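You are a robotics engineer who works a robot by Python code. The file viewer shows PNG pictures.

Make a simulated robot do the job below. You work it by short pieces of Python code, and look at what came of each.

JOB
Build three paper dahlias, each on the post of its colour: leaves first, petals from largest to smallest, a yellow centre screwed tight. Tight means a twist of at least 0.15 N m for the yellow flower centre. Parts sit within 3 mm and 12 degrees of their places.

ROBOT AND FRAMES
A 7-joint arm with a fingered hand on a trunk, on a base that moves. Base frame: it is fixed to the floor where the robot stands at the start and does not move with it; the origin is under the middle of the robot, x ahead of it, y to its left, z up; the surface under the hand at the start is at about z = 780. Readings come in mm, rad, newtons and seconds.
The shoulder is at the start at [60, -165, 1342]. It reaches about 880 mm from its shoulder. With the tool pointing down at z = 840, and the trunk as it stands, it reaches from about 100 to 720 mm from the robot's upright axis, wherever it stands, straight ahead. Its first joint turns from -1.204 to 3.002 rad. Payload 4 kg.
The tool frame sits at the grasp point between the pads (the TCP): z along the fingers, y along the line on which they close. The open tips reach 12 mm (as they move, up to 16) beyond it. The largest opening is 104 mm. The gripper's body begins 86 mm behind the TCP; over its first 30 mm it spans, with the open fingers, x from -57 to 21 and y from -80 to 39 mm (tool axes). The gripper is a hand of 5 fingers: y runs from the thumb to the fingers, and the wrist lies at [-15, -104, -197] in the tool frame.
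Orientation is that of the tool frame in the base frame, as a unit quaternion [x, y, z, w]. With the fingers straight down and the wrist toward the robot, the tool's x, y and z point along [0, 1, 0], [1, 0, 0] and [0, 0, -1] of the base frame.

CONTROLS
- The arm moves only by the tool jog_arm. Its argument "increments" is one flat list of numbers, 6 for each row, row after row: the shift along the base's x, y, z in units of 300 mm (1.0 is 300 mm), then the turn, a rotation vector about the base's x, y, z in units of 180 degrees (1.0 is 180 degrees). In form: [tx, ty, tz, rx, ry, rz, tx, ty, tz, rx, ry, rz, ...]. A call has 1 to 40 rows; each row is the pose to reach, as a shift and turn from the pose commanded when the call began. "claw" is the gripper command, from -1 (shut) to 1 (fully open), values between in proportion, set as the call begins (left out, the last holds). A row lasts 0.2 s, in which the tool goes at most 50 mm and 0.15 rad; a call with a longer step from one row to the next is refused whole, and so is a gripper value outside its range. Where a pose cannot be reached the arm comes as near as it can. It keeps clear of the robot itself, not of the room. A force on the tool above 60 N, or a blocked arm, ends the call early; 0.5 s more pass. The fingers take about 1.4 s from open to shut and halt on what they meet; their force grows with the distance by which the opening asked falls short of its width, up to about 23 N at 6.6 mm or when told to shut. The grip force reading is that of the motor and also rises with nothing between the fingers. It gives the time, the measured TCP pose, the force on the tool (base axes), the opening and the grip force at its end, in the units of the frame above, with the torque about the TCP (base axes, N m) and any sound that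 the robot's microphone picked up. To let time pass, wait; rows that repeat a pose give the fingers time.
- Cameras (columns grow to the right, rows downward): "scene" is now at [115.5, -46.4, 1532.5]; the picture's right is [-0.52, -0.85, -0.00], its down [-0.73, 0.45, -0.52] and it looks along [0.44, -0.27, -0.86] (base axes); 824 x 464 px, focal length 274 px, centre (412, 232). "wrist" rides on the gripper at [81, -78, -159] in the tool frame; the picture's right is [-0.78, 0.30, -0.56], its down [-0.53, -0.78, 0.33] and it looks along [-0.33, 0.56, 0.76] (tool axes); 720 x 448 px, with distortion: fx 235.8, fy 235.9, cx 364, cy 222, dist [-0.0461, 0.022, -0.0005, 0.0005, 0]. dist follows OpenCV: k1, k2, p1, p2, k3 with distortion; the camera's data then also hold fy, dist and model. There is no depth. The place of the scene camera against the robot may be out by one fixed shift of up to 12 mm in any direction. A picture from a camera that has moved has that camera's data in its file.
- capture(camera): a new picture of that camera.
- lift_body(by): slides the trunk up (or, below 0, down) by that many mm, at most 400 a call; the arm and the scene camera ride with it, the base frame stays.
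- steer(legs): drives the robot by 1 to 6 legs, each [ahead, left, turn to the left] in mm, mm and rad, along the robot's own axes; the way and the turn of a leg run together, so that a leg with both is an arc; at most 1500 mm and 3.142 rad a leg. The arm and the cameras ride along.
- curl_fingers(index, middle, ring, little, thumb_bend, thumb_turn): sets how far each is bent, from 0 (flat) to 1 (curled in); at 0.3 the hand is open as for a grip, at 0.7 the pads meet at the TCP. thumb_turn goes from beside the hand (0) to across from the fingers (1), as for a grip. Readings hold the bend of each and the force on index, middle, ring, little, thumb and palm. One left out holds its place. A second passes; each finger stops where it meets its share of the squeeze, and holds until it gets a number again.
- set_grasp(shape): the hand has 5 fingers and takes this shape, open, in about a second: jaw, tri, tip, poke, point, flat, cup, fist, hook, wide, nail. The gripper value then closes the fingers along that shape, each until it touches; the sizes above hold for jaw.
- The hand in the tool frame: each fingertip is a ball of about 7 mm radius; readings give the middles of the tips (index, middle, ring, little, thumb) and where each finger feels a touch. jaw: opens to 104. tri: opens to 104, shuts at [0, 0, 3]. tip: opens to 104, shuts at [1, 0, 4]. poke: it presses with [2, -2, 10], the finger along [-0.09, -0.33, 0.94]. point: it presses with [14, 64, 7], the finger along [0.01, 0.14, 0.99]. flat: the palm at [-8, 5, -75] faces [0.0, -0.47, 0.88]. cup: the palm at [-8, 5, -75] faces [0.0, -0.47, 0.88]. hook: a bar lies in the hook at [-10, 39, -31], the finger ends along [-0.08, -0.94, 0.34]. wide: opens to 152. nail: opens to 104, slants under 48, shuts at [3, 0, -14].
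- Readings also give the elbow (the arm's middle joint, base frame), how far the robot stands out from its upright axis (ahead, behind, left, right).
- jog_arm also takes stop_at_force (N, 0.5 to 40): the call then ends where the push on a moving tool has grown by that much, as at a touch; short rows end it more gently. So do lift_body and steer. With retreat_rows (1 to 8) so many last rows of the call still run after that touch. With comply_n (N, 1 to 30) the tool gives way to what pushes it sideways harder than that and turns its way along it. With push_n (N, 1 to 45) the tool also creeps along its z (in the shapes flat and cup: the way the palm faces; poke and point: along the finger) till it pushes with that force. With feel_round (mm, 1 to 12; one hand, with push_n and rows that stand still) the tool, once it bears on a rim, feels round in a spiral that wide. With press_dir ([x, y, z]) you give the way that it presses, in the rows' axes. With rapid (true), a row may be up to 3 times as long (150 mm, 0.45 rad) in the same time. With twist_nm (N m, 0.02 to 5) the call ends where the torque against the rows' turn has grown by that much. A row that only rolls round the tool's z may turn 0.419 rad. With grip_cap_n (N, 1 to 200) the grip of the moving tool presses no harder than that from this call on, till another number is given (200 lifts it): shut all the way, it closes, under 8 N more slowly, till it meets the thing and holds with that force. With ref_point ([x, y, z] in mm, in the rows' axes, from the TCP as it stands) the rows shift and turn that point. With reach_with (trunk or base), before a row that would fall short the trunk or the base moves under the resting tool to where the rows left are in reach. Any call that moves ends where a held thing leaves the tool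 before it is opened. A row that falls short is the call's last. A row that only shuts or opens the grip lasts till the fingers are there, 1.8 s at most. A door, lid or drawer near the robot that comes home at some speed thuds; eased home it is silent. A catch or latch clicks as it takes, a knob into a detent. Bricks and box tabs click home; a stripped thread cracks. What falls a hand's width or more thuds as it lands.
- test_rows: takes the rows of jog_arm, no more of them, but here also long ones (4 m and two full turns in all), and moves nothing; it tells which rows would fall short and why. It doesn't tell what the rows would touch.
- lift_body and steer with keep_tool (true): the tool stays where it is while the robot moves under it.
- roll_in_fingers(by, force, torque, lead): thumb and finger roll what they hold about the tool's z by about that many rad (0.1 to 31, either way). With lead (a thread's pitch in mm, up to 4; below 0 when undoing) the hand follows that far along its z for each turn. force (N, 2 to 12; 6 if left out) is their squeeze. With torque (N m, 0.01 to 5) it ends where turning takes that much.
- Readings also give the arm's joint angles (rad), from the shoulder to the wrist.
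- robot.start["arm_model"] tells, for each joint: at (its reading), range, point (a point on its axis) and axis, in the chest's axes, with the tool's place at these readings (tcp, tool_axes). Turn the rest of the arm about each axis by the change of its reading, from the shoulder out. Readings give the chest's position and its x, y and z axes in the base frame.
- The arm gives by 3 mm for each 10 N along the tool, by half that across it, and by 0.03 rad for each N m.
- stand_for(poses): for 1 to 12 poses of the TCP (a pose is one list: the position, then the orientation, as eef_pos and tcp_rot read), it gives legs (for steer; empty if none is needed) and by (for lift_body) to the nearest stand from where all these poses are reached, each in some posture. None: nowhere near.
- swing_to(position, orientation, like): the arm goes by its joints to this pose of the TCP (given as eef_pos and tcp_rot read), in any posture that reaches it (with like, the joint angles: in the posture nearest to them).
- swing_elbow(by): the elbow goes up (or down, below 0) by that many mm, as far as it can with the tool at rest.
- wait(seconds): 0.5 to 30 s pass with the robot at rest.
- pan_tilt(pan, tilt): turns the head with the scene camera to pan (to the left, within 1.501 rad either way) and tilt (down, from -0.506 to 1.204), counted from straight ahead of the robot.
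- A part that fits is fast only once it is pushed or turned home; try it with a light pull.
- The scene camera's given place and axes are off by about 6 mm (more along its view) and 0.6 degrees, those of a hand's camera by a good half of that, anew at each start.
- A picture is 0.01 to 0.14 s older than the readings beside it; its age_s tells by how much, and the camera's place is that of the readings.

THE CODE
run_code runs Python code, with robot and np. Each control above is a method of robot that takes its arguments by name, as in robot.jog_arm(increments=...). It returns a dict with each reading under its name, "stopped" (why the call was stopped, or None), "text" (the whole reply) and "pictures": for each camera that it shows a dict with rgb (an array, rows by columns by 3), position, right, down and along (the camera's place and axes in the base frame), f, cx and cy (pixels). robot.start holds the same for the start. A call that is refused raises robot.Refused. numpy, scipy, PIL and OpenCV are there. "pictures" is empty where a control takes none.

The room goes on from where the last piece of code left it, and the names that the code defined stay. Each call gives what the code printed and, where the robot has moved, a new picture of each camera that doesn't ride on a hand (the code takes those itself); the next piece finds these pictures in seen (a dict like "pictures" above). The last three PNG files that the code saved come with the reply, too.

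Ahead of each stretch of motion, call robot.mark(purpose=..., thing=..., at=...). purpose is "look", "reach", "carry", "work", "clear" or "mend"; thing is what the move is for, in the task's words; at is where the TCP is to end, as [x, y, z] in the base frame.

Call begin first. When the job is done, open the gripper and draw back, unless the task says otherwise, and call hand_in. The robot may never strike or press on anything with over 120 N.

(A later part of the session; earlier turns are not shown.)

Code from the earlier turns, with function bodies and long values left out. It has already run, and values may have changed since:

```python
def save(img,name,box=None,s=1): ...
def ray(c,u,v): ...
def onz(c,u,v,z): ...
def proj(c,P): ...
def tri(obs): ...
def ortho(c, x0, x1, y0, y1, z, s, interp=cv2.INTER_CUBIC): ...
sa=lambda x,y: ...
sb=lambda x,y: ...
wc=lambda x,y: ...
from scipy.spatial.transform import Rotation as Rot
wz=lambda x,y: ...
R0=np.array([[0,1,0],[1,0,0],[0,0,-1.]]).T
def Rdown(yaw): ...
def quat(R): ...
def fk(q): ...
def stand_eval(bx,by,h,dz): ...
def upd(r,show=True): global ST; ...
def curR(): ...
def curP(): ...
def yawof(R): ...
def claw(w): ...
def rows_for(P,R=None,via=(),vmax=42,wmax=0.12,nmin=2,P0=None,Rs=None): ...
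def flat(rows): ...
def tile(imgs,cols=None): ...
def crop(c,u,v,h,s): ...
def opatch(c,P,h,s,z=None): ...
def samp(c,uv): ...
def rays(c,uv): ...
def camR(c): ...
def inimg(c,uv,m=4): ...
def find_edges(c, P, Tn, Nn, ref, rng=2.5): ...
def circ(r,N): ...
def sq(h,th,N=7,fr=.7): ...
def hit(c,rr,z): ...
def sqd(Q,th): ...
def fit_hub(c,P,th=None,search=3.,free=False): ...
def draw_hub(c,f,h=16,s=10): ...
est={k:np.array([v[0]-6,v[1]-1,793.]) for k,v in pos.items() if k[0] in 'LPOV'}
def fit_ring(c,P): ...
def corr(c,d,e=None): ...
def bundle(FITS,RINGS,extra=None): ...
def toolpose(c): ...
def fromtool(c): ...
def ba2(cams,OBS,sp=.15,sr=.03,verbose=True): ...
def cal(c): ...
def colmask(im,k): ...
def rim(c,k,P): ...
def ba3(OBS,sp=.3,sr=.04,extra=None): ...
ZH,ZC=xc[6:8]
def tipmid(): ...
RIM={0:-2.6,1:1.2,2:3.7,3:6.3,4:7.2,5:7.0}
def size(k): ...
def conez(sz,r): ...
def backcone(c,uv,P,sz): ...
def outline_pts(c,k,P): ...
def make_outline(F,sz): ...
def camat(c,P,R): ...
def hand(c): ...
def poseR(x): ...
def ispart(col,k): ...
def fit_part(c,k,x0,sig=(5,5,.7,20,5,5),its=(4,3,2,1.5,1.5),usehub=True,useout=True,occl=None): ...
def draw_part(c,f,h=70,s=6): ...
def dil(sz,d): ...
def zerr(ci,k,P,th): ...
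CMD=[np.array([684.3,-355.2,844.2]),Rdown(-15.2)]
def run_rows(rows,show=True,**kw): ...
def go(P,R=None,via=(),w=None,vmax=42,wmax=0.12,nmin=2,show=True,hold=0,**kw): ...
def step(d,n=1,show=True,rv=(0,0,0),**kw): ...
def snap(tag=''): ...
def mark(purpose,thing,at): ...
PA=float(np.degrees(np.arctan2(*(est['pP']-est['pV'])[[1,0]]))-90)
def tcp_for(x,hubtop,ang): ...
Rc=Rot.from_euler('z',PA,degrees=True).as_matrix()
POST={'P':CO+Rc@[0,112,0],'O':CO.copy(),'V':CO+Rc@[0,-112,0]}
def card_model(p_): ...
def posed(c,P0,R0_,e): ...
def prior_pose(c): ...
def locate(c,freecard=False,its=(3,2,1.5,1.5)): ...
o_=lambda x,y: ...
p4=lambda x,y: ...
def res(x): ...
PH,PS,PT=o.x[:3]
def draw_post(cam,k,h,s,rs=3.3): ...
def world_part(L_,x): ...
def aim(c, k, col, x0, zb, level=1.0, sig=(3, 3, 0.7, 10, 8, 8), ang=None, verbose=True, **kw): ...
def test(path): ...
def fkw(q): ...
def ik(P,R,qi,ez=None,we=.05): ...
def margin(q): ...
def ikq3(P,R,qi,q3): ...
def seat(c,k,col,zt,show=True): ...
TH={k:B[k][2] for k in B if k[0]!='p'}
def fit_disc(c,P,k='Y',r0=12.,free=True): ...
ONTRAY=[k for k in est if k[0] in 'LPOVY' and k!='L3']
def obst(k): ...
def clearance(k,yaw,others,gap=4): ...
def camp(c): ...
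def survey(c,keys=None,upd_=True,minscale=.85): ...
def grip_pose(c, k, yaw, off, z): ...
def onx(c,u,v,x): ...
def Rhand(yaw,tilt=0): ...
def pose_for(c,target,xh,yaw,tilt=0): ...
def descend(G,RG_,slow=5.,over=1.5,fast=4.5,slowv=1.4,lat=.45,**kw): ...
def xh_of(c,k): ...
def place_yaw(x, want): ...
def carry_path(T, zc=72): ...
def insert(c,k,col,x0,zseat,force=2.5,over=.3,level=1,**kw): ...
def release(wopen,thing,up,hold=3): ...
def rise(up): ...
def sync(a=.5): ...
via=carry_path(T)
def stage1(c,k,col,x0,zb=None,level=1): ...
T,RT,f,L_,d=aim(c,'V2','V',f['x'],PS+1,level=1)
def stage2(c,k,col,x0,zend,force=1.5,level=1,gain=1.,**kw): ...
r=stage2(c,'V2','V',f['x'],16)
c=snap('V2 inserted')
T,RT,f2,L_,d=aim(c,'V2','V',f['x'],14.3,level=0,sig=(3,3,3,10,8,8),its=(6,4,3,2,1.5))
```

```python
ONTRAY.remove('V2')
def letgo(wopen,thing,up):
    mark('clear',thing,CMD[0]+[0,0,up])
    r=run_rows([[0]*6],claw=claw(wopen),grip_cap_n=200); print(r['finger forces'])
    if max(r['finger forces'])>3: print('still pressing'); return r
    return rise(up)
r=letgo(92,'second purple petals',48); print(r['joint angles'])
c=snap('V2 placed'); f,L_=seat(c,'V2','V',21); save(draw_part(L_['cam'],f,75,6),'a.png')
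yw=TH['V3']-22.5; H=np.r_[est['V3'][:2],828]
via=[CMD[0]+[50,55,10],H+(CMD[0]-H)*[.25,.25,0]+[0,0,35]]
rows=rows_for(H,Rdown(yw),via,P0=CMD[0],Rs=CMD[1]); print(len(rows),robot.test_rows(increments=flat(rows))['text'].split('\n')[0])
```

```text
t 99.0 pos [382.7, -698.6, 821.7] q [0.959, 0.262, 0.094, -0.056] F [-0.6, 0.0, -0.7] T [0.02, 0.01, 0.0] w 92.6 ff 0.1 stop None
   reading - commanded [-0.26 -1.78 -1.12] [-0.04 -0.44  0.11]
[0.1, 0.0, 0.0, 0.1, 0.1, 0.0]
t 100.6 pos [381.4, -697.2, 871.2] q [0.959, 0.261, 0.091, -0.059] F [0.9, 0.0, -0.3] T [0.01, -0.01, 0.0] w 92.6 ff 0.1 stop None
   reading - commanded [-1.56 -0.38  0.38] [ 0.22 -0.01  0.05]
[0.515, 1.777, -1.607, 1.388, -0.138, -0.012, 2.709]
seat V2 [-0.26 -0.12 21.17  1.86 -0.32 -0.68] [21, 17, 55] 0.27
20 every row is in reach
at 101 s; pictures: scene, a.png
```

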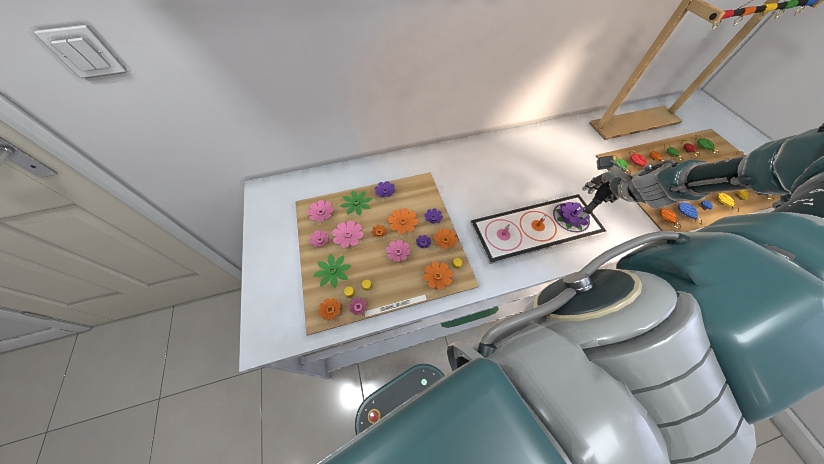

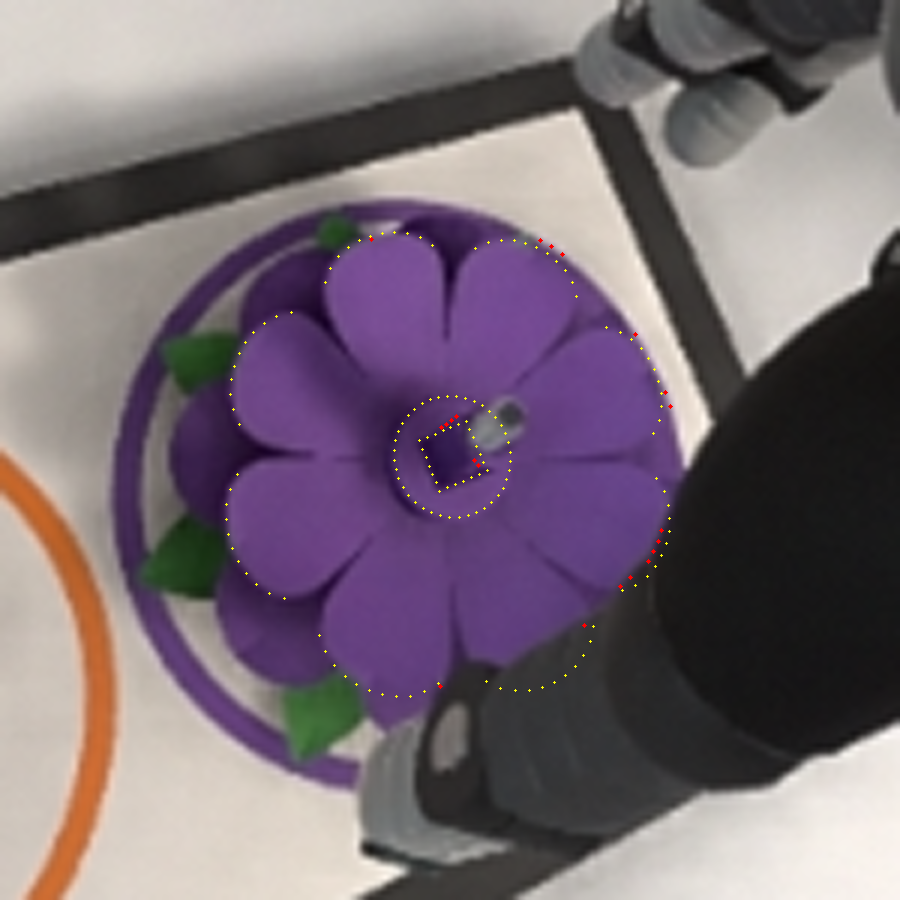

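```python
HUBH=6.9
def approach(k,yaw,wopen,zh=826,via=None,tilt=0):
    sync(.4); H=np.r_[est[k][:2],zh]; d=H-CMD[0]; L=np.linalg.norm(d[:2])
    if via is None: via=[np.r_[(CMD[0]+d*min(.3,80/L))[:2],CMD[0][2]+6],np.r_[(H-d*min(.3,110/L))[:2],max(zh+25,CMD[0][2]-8)]]
    R=Rhand(yaw,tilt)@R0
    rows=rows_for(H,R,via,P0=CMD[0],Rs=CMD[1]); t=robot.test_rows(increments=flat(rows))['text'].split('\n')[0]
    if 'every row' not in t: print(t); return None
    r=go(H,R,via,w=wopen) if wopen else go(H,R,via)
    print(r['joint angles'],r['fingertips']); sync(.5)
    c=snap('over '+k); sv=survey(c,minscale=.8)
    if k[0]!='Y' and k not in sv: print('NOT SEEN',k); return None
    return c
def rimgrip(c,k,rel,dz=0,xoff=1.0,cap=3):
    zt=ZH+RIM[size(k)]+3.7+dz
    G,RGp=pose_for(c,est[k],[xoff,0,ZH-zt],TH[k]+rel,0)
    r=descend(G,RGp,slow=2.5,over=0,stop_at_force=2); print(r['finger forces'])
    c=snap(k+' low'); x0=xh_of(c,k); f=fit_part(hand(c),k,x0,sig=(3,3,.7,5,3,3)); print(x0,'\n',f['x'],f['n'],f['rms']); a1=draw_part(hand(c),f,80,5)
    ok=not r['stopped'] and abs(f['x'][0]-xoff)<2.2 and abs(f['x'][1])<1.8
    if ok:
        r=run_rows([[0]*6]*5,claw=-1,grip_cap_n=cap); print(r['finger forces'],r['fingertips'],r.get('touch'))
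        c=snap(k+' shut'); f=fit_part(hand(c),k,f['x'],sig=(3,3,2,5,8,8),its=(6,4,3,2,1.5)); print(f['x'],f['n'],f['rms'])
    else: print('NOT SHUT')
    save(tile([a1,draw_part(hand(c),f,80,5)]),'a.png'); return c,f
mark('reach','third purple petals',np.r_[est['V3'][:2],804])
c=approach('V3',TH['V3']-22.5,79)
if c: c,f=rimgrip(c,'V3',-22.5)
```

```text
t 105.7 pos [759.3, -262.3, 826.5] q [0.913, 0.409, -0.001, -0.001] F [-0.3, -0.2, 0.0] T [0.01, -0.01, -0.02] w 78.4 ff 0.0 stop None
   reading - commanded [ 0.14 -0.16  0.5 ] [ 0.06  0.15 -0.34]
[0.634, 0.513, -0.723, 1.281, 0.152, -1.304, 1.243] [[8.8, 47.1, 3.7], [-9.2, 47.0, 4.6], [-25.8, -7.2, -54.8], [-35.5, -8.4, -62.1], [-0.4, -47.0, 2.4]]
L2 [ 767.13 -162.22] moved [2.99 0.95] th -12.8 -13.2 [40, 28, 135] 0.21
V3 [ 761.88 -261.62] moved [2.71 0.53] th -19.1 -18.9 [40, 28, 88] 0.16
V4 [ 596.2  -338.79] moved [1.91 0.3 ] th 4.5 3.3 [40, 28, 80] 0.2
t 107.3 pos [759.2, -261.5, 804.3] q [0.911, 0.413, 0.0, 0.002] F [-0.2, -1.0, 0.4] T [0.03, 0.01, -0.01] w 78.4 ff 0.1 stop None
   reading - commanded [-1.89 -0.59  0.67] [-0.19 -0.06  0.29]
[0.0, 0.0, 0.0, 0.1, 0.0, 0.0]
[  1.55   0.84 -10.21  22.27   0.04   0.12] 
 [ 1.02  0.33 -9.98 22.15  0.01  0.01] [40, 28, 72] 0.19
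t 109.2 pos [759.5, -262.0, 804.6] q [0.911, 0.413, 0.0, 0.001] F [0.9, -0.2, 1.0] T [0.05, 0.03, 0.02] w 60.9 ff 3.2 stop None
   reading - commanded [-1.59 -1.09  0.97] [-0.09 -0.01  0.29]
[1.2, 1.7, 0.0, 0.0, 3.1, 0.0] [[8.9, 39.0, 4.5], [-8.9, 38.7, 4.3], [-24.9, -6.9, -60.3], [-36.6, -7.1, -66.0], [-0.1, -38.5, 3.4]] [[7.0, 32.7, 5.6], [-6.8, 33.0, 5.7], None, None, [-0.6, -32.0, 5.2]]
[ 0.12  0.94 -9.71 22.05  0.71 -0.71] [40, 28, 56] 0.2
at 109 s; pictures: scene, a.png
```

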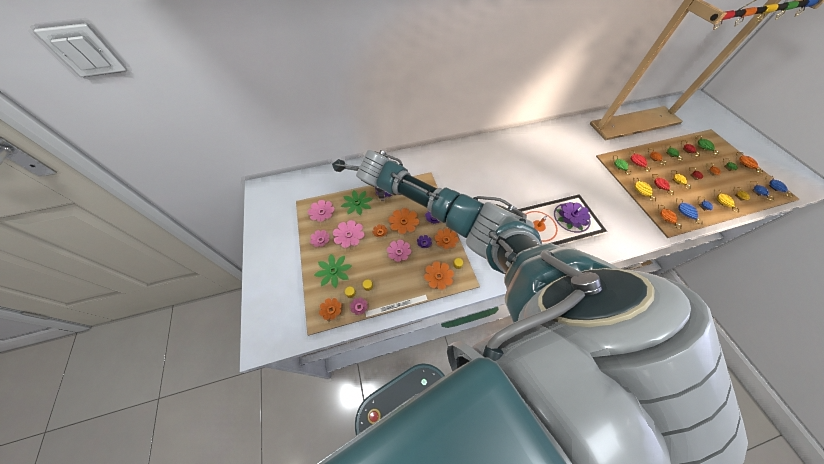

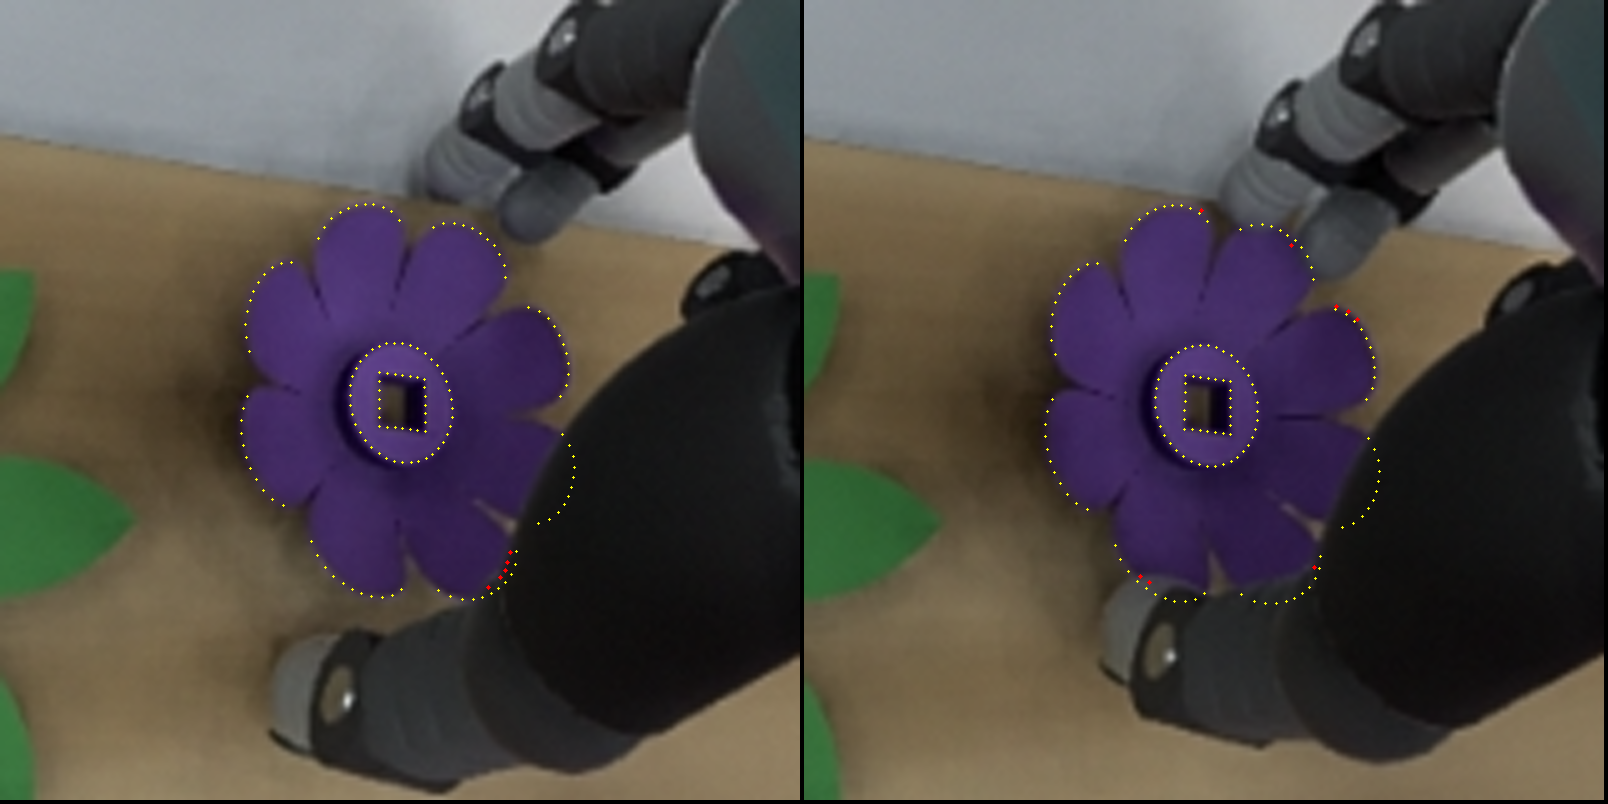

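```python
def carry(f,col,want,thing,zend,hover=8,via_extra=None):
    sync(.4); x=f['x']
    T,RT=tcp_for(x,POST[col]+[0,0,PT+hover+HUBH],place_yaw(x,want))
    P0=CMD[0]; d=T-P0; L=np.linalg.norm(d[:2]); zt=T[2]+12
    # straight up first, high enough before the card's posts
    via=[P0+[0,0,16],np.r_[(P0+d*min(.22,60/L))[:2],zt-14],np.r_[(P0+d*min(.5,150/L))[:2],zt],np.r_[(T-d*min(.25,55/L))[:2],zt-2]]
    rows=rows_for(T,RT,via,P0=CMD[0],Rs=CMD[1])
    # no turning until the part is clear of the tray
    s=np.clip((np.linalg.norm(rows[:,:3],axis=1)*300-16)/(np.linalg.norm(rows[-1,:3])*300-16),0,1); rows[:,3:]=np.outer(s,rows[-1,3:])
    rows=np.r_[[[0,0,1.5/300,0,0,0]],rows[np.linalg.norm(rows[:,:3],axis=1)*300>2.5]]
    t=robot.test_rows(increments=flat(np.r_[rows,rows[-1:]-[0,0,(PT+hover-zend)/300,0,0,0]]))['text'].split('\n')[0]
    if 'every row' not in t: print(t); return None,f
    mark('carry',thing,T-[0,0,PT+hover-zend])
    r=run_rows(rows); print(r['joint angles'],r['finger forces']); sync(.5)
    c=snap(f['k']+' over post')
    T,RT,f2,L_,d=aim(c,f['k'],col,x,PS+3,sig=(3,3,1.5,10,8,8),its=(6,4,3,2,1.5,1.5))
    save(tile([draw_part(hand(c),f2,80,5),draw_post(L_['cam'],col,40,10)]),'a.png')
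    if r['stopped'] or f2['n'][1]<12 or f2['n'][2]<25: print('CHECK'); return None,f2
    return c,f2
def onto_stud(c,f,col):
    r=stage1(c,f['k'],col,f['x'])
    c=snap(f['k']+' on stud'); T,RT,f2,L_,d=aim(c,f['k'],col,f['x'],PS+1,level=1)
    save(tile([draw_part(hand(c),f2,80,5),draw_post(L_['cam'],col,40,10)]),'b.png')
    ok=not r['stopped'] and abs(f2['x'][2]-f['x'][2])<1.5 and np.linalg.norm(d[:2])<2.2
    if not ok: print('CHECK')
    return (c if ok else None),f2
c,f=carry(f,'V',-45,'third purple petals to the purple post',23)
if c: c,f=onto_stud(c,f,'V')
```

```text
t 110.6 pos [759.6, -261.8, 819.0] q [0.911, 0.413, 0.0, 0.001] F [-0.3, -0.1, 0.9] T [0.01, 0.0, -0.02] w 44.6 ff 0.1 stop stopped in row 5: the held thing left the tool; the commanded pose is now the measured one
   reading - commanded [0. 0. 0.] [0. 0. 0.]
   !! stopped in row 5: the held thing left the tool; the commanded pose is now the measured one
[0.634, 0.511, -0.738, 1.262, 0.148, -1.276, 1.251] [0.1, 0.1, 0.0, 0.0, 0.0, 0.1]
numpy/_core/fromnumeric.py:3860: RuntimeWarning: Mean of empty slice.
  return _methods._mean(a, axis=axis, dtype=dtype,
numpy/_core/_methods.py:144: RuntimeWarning: invalid value encountered in scalar divide
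  ret = ret.dtype.type(ret / rcount)
in hand [  2.63   1.29 -16.46  23.61  12.39  18.82] [3, 3, 23] 0.27 card [0, 0, 0, 0] nan [0. 0. 0. 0. 0. 0.] 
 underside-post [380.02 437.58   1.72] turn -0.6 tilt [  5.79 -21.07]
CHECK
at 111 s; pictures: scene, a.png
```

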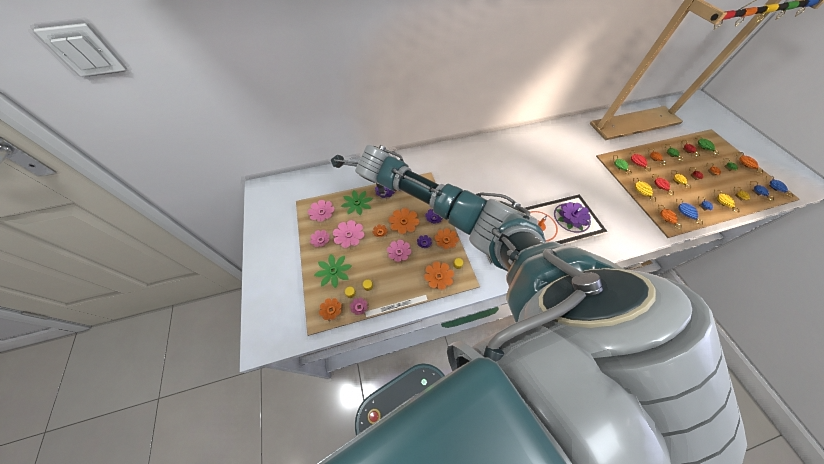

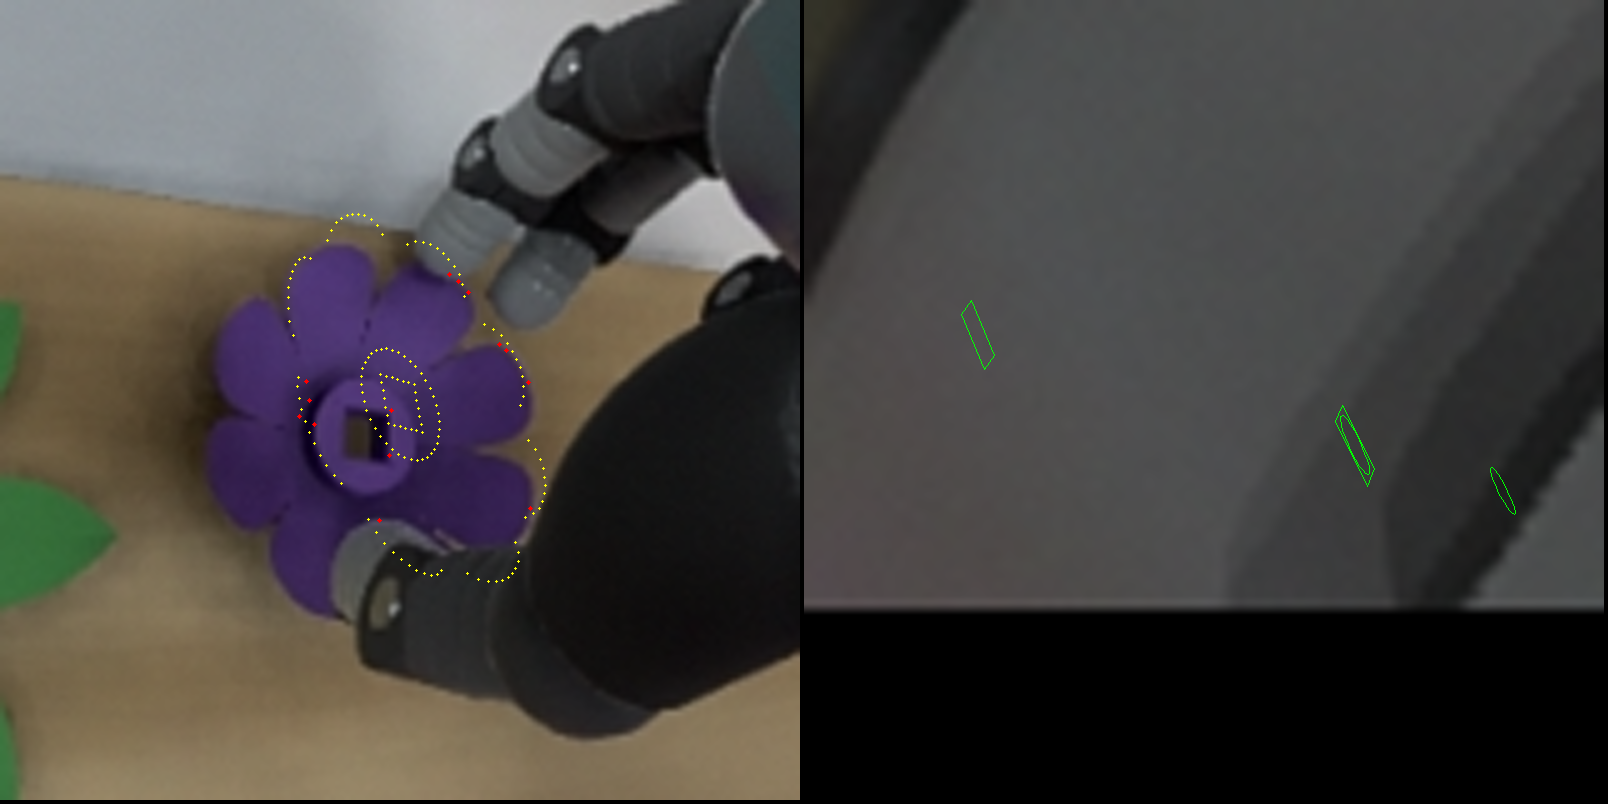

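```python
mark('mend','third purple petals',np.r_[est['V3'][:2],801])
r=run_rows([[0]*6],claw=claw(79),grip_cap_n=200); print(r['fingertips'])
c=snap('over V3 b'); sv=survey(c,['V3'],minscale=.8)
if 'V3' in sv: c,f=rimgrip(c,'V3',-22.5,dz=-2.6)
```

```text
t 111.5 pos [759.2, -262.2, 818.9] q [0.911, 0.413, 0.0, 0.001] F [-0.7, -0.1, -0.1] T [0.02, 0.0, -0.03] w 78.4 ff 0.0 stop None
   reading - commanded [-0.4 -0.4 -0.1] [0. 0. 0.]
[[8.9, 47.4, 4.3], [-8.2, 46.0, 4.8], [-23.4, -7.3, -54.9], [-35.8, -8.1, -62.4], [-0.4, -48.0, 3.6]]
V3 [ 759.55 -259.41] moved [-2.33  2.21] th -20.7 -19.1 [36, 28, 88] 0.23
t 113.1 pos [758.5, -259.0, 802.4] q [0.917, 0.4, 0.001, 0.0] F [0.5, -0.1, 0.2] T [-0.02, -0.05, 0.04] w 78.5 ff 0.0 stop None
   reading - commanded [-0.52 -0.48  1.19] [ 0.05 -0.11  0.36]
[0.0, 0.0, 0.1, 0.0, 0.1, 0.0]
[ 1.01  0.06 -8.05 22.32 -0.05  0.02] 
 [ 1.03  0.05 -7.33 22.29  0.27 -0.08] [40, 28, 69] 0.22
t 115.0 pos [758.6, -259.0, 802.6] q [0.917, 0.4, 0.001, 0.0] F [-0.4, -0.2, -0.2] T [0.0, -0.01, -0.01] w 60.3 ff 3.3 stop None
   reading - commanded [-0.42 -0.48  1.39] [ 0.05 -0.11  0.36]
[0.8, 1.7, 0.0, 0.0, 2.6, 0.1] [[9.4, 35.3, 3.9], [-9.2, 37.8, 4.1], [-25.1, -6.1, -59.8], [-36.5, -7.5, -66.0], [-0.4, -40.6, 3.5]] [[5.3, 32.4, 1.9], [-7.0, 33.4, 2.2], None, None, [-0.7, -33.1, 3.1]]
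[-0.81 -1.45 -7.01 21.05  2.66 -1.22] [40, 28, 56] 0.24
at 115 s; pictures: scene, a.png
```

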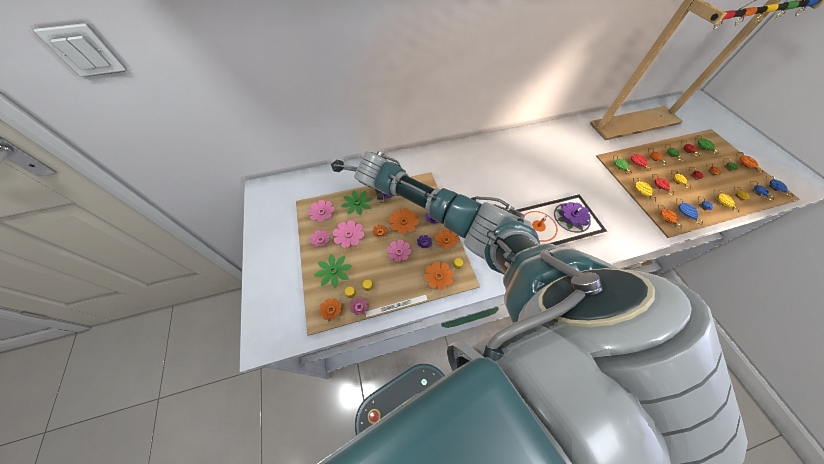

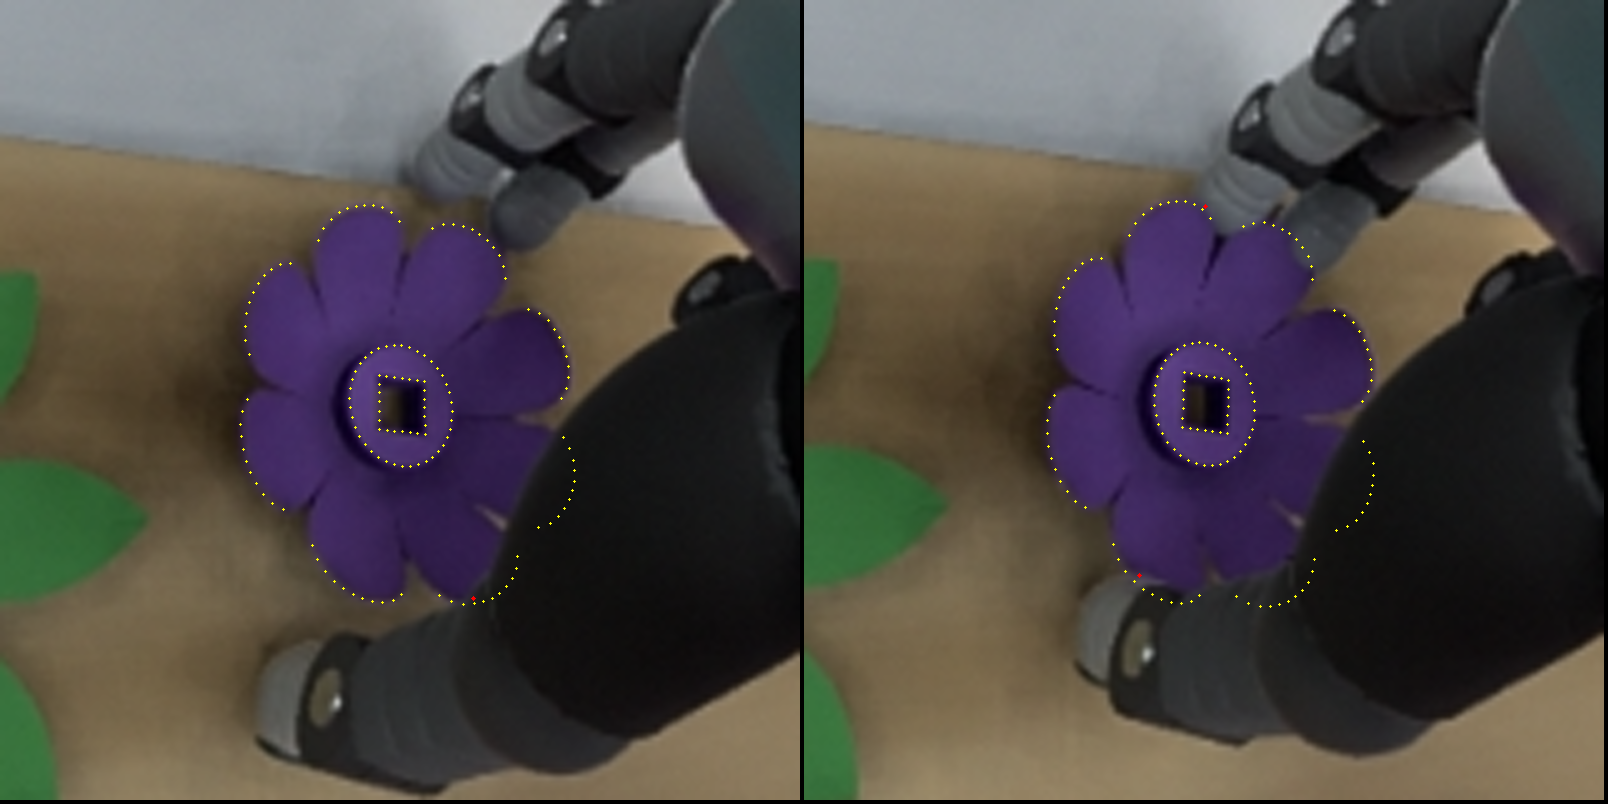

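```python
def liftcheck(f,thing,col):
    mark('carry',thing,POST[col]+[0,0,35])
    r=run_rows([[0,0,z/300,0,0,0] for z in (2,7,15,22,26)]); print(r['finger forces'],r['fingertips'],r.get('touch'))
    c=snap(f['k']+' lifted'); f2=fit_part(hand(c),f['k'],f['x'],sig=(3,3,2,5,8,8),its=(6,4,3,2,1.5)); print(f2['x'],f2['n'],f2['rms'])
    save(draw_part(hand(c),f2,80,5),'b.png')
    ok=not r['stopped'] and r['finger forces'][4]>1 and f2['n'][1]>12
    return (c if ok else None),f2
c,f=liftcheck(f,'third purple petals to the purple post','V')
```

```text
t 116.5 pos [759.5, -258.5, 827.4] q [0.917, 0.4, 0.001, 0.0] F [-0.1, 0.8, -0.6] T [0.03, -0.01, 0.02] w 60.3 ff 3.1 stop None
   reading - commanded [0.48 0.02 0.19] [ 0.05 -0.11  0.36]
[0.8, 1.6, 0.0, 0.0, 2.6, 0.0] [[9.4, 35.3, 3.9], [-9.2, 37.8, 4.1], [-25.1, -6.1, -59.8], [-36.5, -7.5, -66.0], [-0.4, -40.6, 3.5]] [[4.8, 32.4, 2.1], [-7.0, 33.1, 2.1], None, None, [-0.9, -33.5, 2.5]]
[-0.65 -1.57 -7.22 21.06  2.55 -1.29] [40, 28, 54] 0.22
at 116 s; pictures: scene, b.png
```

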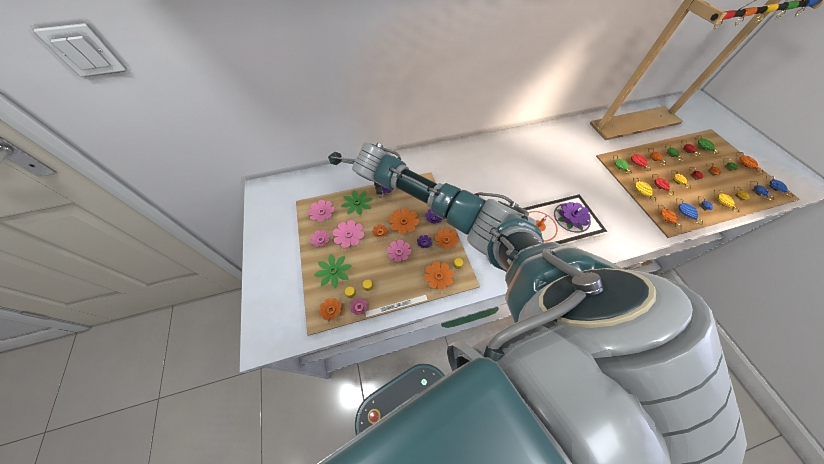

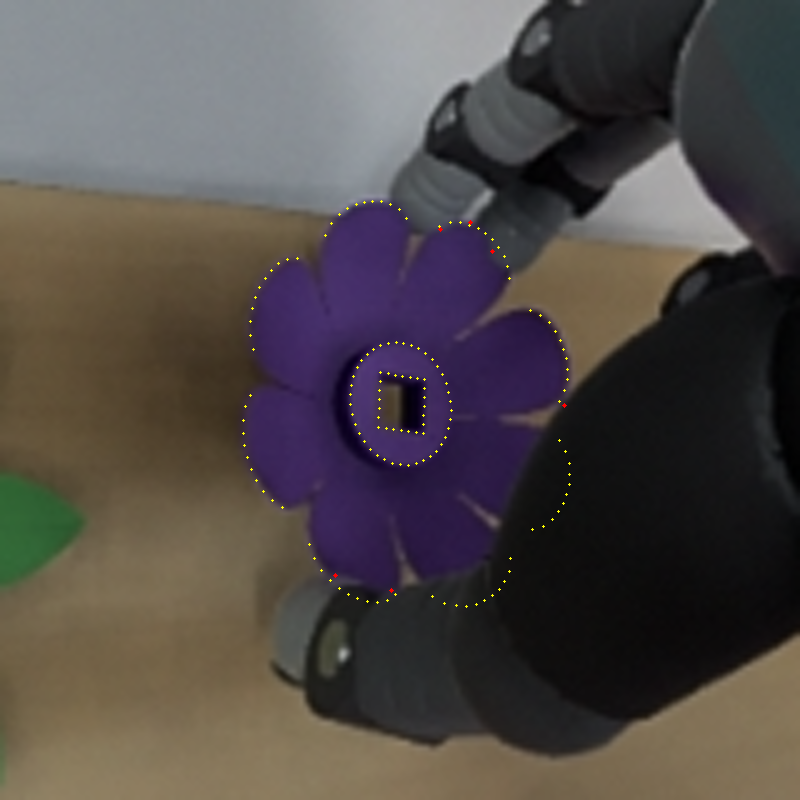

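```python
def carry(f,col,want,thing,zend,hover=8,lifted=True,side=0):
    sync(.4); x=f['x']
    T,RT=tcp_for(x,POST[col]+[0,0,PT+hover+HUBH],place_yaw(x,want))
    P0=CMD[0]; d=T-P0; L=np.linalg.norm(d[:2]); zt=T[2]+12
    via=([] if lifted else [P0+[0,0,16]])+[np.r_[(P0+d*min(.2,50/L))[:2],zt-16],np.r_[(P0+d*min(.45,130/L))[:2],zt],np.r_[(T-d*min(.25,55/L))[:2],zt-2]]
    rows=rows_for(T,RT,via,P0=CMD[0],Rs=CMD[1])
    if not lifted:
        s=np.clip((np.linalg.norm(rows[:,:3],axis=1)*300-16)/(np.linalg.norm(rows[-1,:3])*300-16),0,1); rows[:,3:]=np.outer(s,rows[-1,3:])
        rows=np.r_[[[0,0,1.5/300,0,0,0]],rows[np.linalg.norm(rows[:,:3],axis=1)*300>2.5]]
    t=robot.test_rows(increments=flat(np.r_[rows,rows[-1:]-[0,0,(PT+hover-zend)/300,0,0,0]]))['text'].split('\n')[0]
    if 'every row' not in t: print(t); return None,f
    mark('carry',thing,T-[0,0,PT+hover-zend])
    r=run_rows(rows); print(r['joint angles'],r['finger forces']); sync(.5)
    c=snap(f['k']+' over post')
    if r['stopped']: save(c['rgb'],'a.png',None,2); print('CHECK'); return None,f
    T,RT,f2,L_,d=aim(c,f['k'],col,x,PS+3,sig=(3,3,1.,10,8,8),its=(5,4,3,2,1.5,1.5))
    save(tile([draw_part(hand(c),f2,80,5),draw_post(L_['cam'],col,40,10)]),'a.png')
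    if f2['n'][1]<12 or f2['n'][2]<25: print('CHECK'); return None,f2
    return c,f2
c,f=carry(f,'V',-45,'third purple petals to the purple post',23)
if c: c,f=onto_stud(c,f,'V')
```

```text
t 120.9 pos [393.0, -684.2, 873.1] q [0.893, 0.449, -0.023, 0.001] F [0.1, 0.1, -0.4] T [0.0, -0.04, 0.01] w 45.2 ff 0.1 stop stopped in row 21: the held thing left the tool; the commanded pose is now the measured one
   reading - commanded [0. 0. 0.] [0. 0. 0.]
   !! stopped in row 21: the held thing left the tool; the commanded pose is now the measured one
[0.363, 1.787, -1.436, 1.456, -0.028, -0.061, 2.15] [0.0, 0.0, 0.1, 0.1, 0.0, 0.0]
CHECK
at 121 s; pictures: scene, a.png
```

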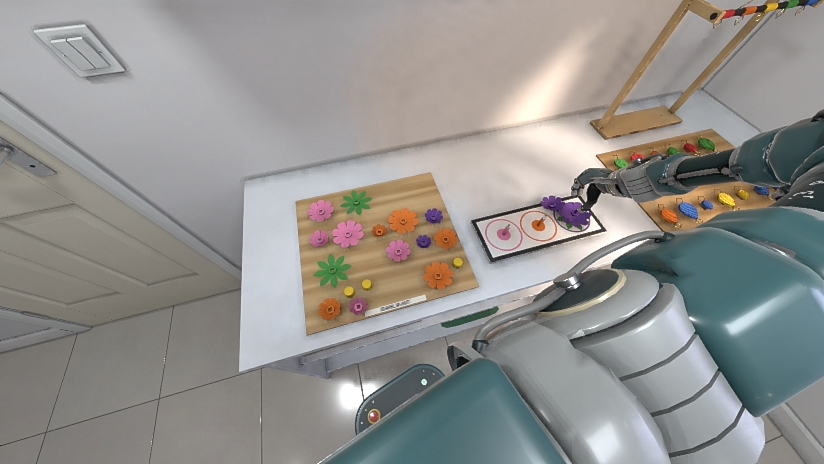

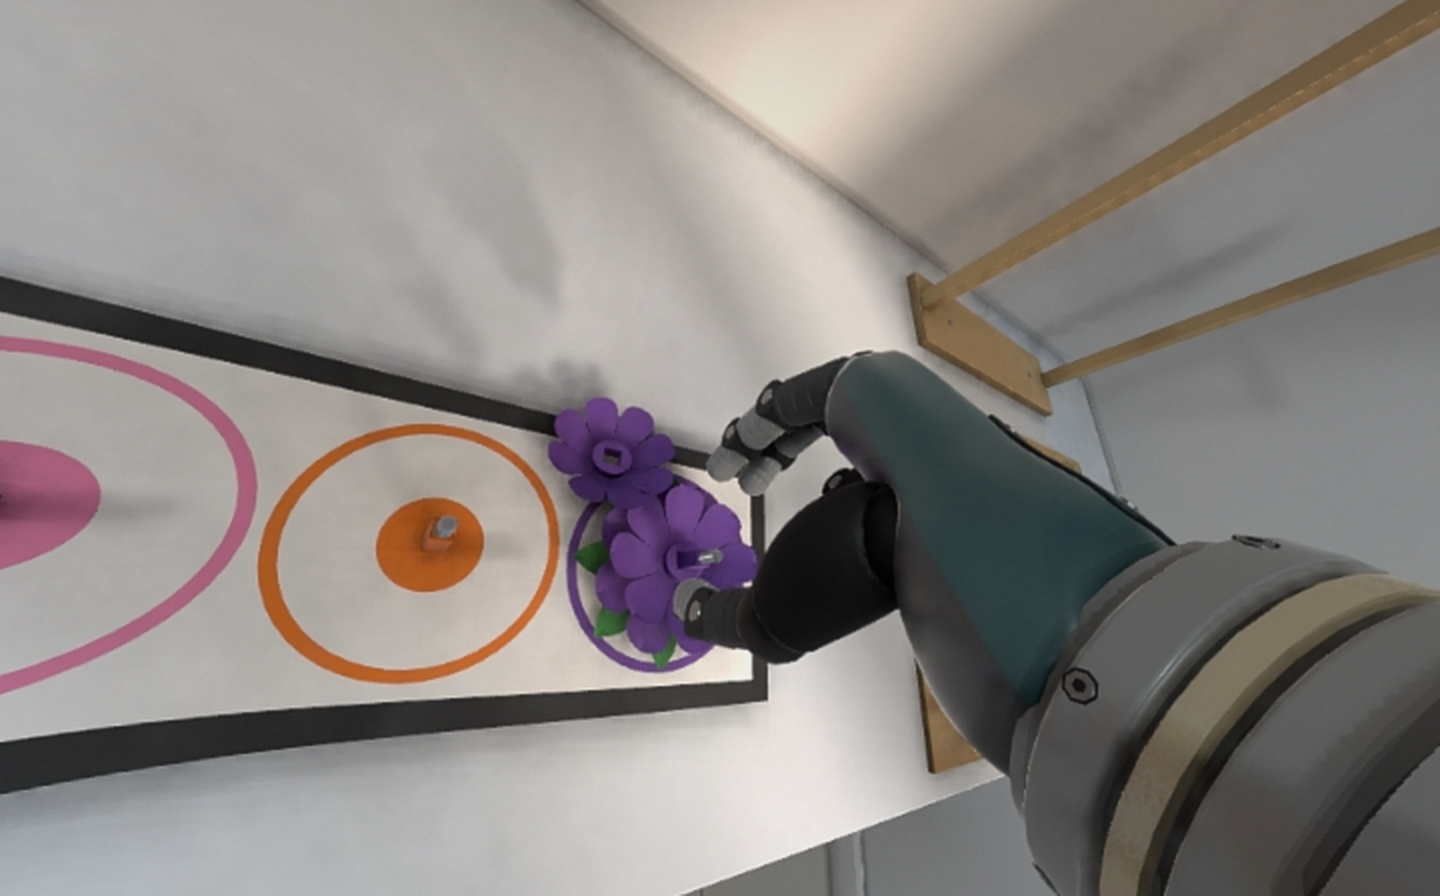

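```python
c=snap('V3 dropped'); L_=locate(c); cc=L_['cam']; print(L_['n'],L_['rms'],L_['e'][:6])
best=None
for z in (801,806):
  P=onz(cc,*wc(612,456),z); h=fit_hub(cc,P,search=2)
  for tl in ((0,0),(10,0),(0,10),(-10,0),(0,-10)):
    f=fit_part(cc,'V3',[*h['P'],h['th'],*tl],sig=(5,5,5,10,15,15),its=(5,4,3,2,1.5,1.5)); print(f['x'],f['n'],f['rms'])
    if best is None or sum(f['n'])>sum(best['n']): best=f
f=best; print('card coords',Rc.T@(f['x'][:3]-POST['V']))
save(tile([draw_part(cc,f,50,9),crop(seen['scene'],560,208,30,15)]),'a.png')
```

```text
[93, 83, 34, 71] 0.11 [ 0.61 -0.38  0.55  0.12 -0.06 -0.04]
[ 442.74 -672.47  805.28  -21.61   -4.57   15.53] [40, 26, 84] 0.22
[ 442.74 -672.47  805.29  -21.61   -4.56   15.53] [40, 26, 84] 0.22
[ 442.74 -672.47  805.29  -21.61   -4.57   15.53] [40, 26, 84] 0.22
[ 442.74 -672.47  805.28  -21.61   -4.57   15.53] [40, 26, 84] 0.22
[ 442.74 -672.47  805.29  -21.61   -4.57   15.53] [40, 26, 84] 0.22
[ 442.72 -672.44  805.36  -21.62   -4.54   15.55] [40, 26, 84] 0.22
[ 442.72 -672.43  805.37  -21.62   -4.54   15.56] [40, 26, 84] 0.22
[ 442.72 -672.43  805.37  -21.62   -4.54   15.56] [40, 26, 84] 0.22
[ 442.72 -672.44  805.36  -21.62   -4.55   15.56] [40, 26, 84] 0.22
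[ 442.72 -672.44  805.37  -21.62   -4.54   15.56] [40, 26, 84] 0.22
card coords [52.45 40.07 10.84]
at 122 s; pictures: a.png
```

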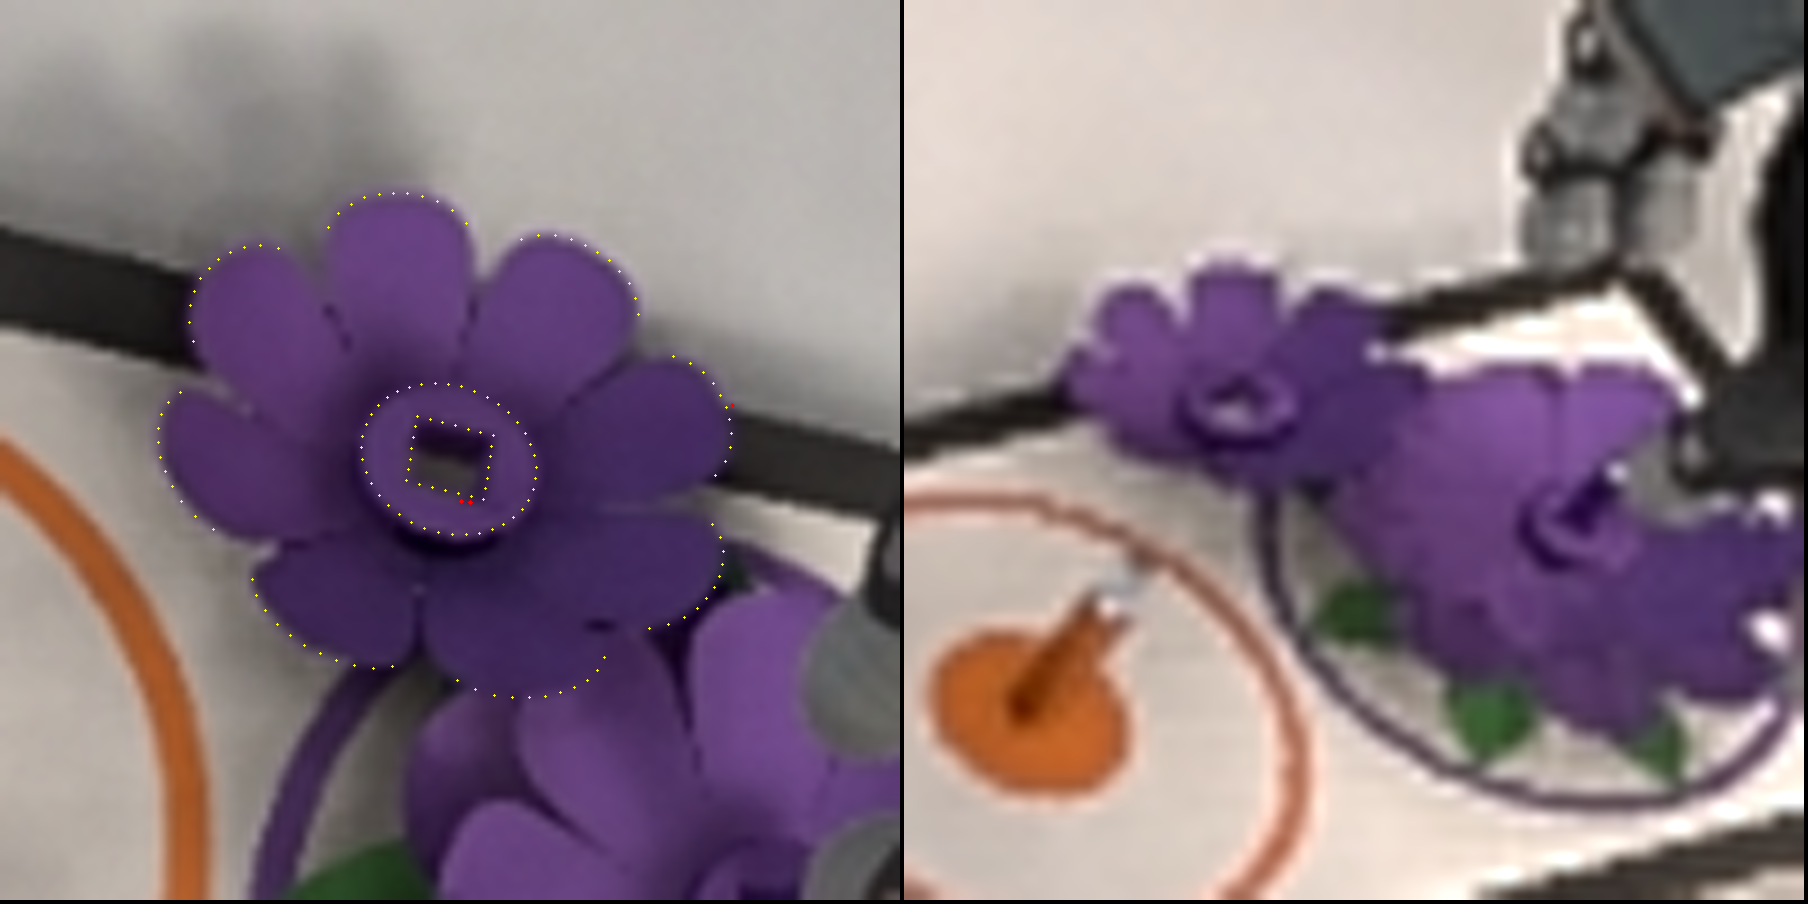

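```python
xV3=f['x'].copy()
def pose_part(c,xw,xh,rel,L_=None):
    Rh=poseR(xw)@Rot.from_euler('z',rel,degrees=True).as_matrix(); P=xw[:3]-Rh@np.array(xh,float); R=Rh@R0
    if c is None: return P,R
    Pp,Rp=(L_['P'],L_['R']) if L_ else prior_pose(c)
    return c['cmd'][0]+P-Pp, R@Rp.T@c['cmd'][1]
G,RGp=pose_part(c,xV3,[0,.7,-5.4],-45,L_); print(G,yawof(RGp),RGp[:,2])
Hh=G+[0,0,32]
T_,RT_=tcp_for(np.array([0,.7,-5.4,45,0,0]),POST['V']+[0,0,PT+15],PA)
print(test([(Hh,RGp),(G,RGp),(G+[0,0,50],RGp),(T_,RT_),(T_-[0,0,40],RT_)]))
mark('mend','third purple petals',G)
r=upd(robot.set_grasp(shape='tip')); print(r['fingertips'])
r=go(Hh,RGp,[np.r_[Hh[:2]*.8+CMD[0][:2]*.2,CMD[0][2]-4]],w=76,vmax=20,wmax=.08,hold=1); print(r['fingertips'],r['joint angles'])
sync(.5); c=snap('over V3 on card'); L_=locate(c); cc=L_['cam']
f=fit_part(cc,'V3',xV3,sig=(3,3,1,5,5,5)); print(L_['n'],L_['e'][:6],f['x'],f['n'],f['rms']); save(draw_part(cc,f,100,4.5),'a.png')
```

```text
[ 442.96 -671.93  810.11] -66.84164964369111 [-0.27 -0.08 -0.96]
(10, 'every row is in reach')
t 123.2 pos [393.8, -683.6, 872.2] q [0.893, 0.45, -0.023, 0.0] F [-1.0, -0.2, -0.3] T [0.0, 0.02, 0.01] w 93.9 ff 0.0 stop None
[[1.9, 52.9, 4.0], [-9.1, -3.6, -46.0], [-26.0, -6.9, -56.4], [-37.3, -7.3, -62.1], [0.2, -56.9, 2.0]]
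t 126.3 pos [443.4, -670.7, 841.8] q [0.969, 0.203, -0.14, 0.011] F [-0.1, 0.1, -0.2] T [0.0, 0.0, 0.0] w 75.9 ff 0.0 stop None
   reading - commanded [ 0.44  1.23 -0.31] [ 0.17 -0.13  0.21]
[[0.0, 45.0, 4.0], [-9.5, -4.3, -47.1], [-25.0, -7.4, -54.7], [-35.5, -7.5, -62.0], [-0.2, -45.7, 3.1]] [-1.121, 1.946, -0.073, 1.393, 0.976, -0.604, 1.854]
[67, 55, 21, 49] [ 0.07 -1.4   0.66 -0.06 -0.34 -0.22] [ 443.08 -672.7   804.99  -21.85   -4.99   15.49] [40, 26, 81] 0.2
at 126 s; pictures: scene, a.png
```

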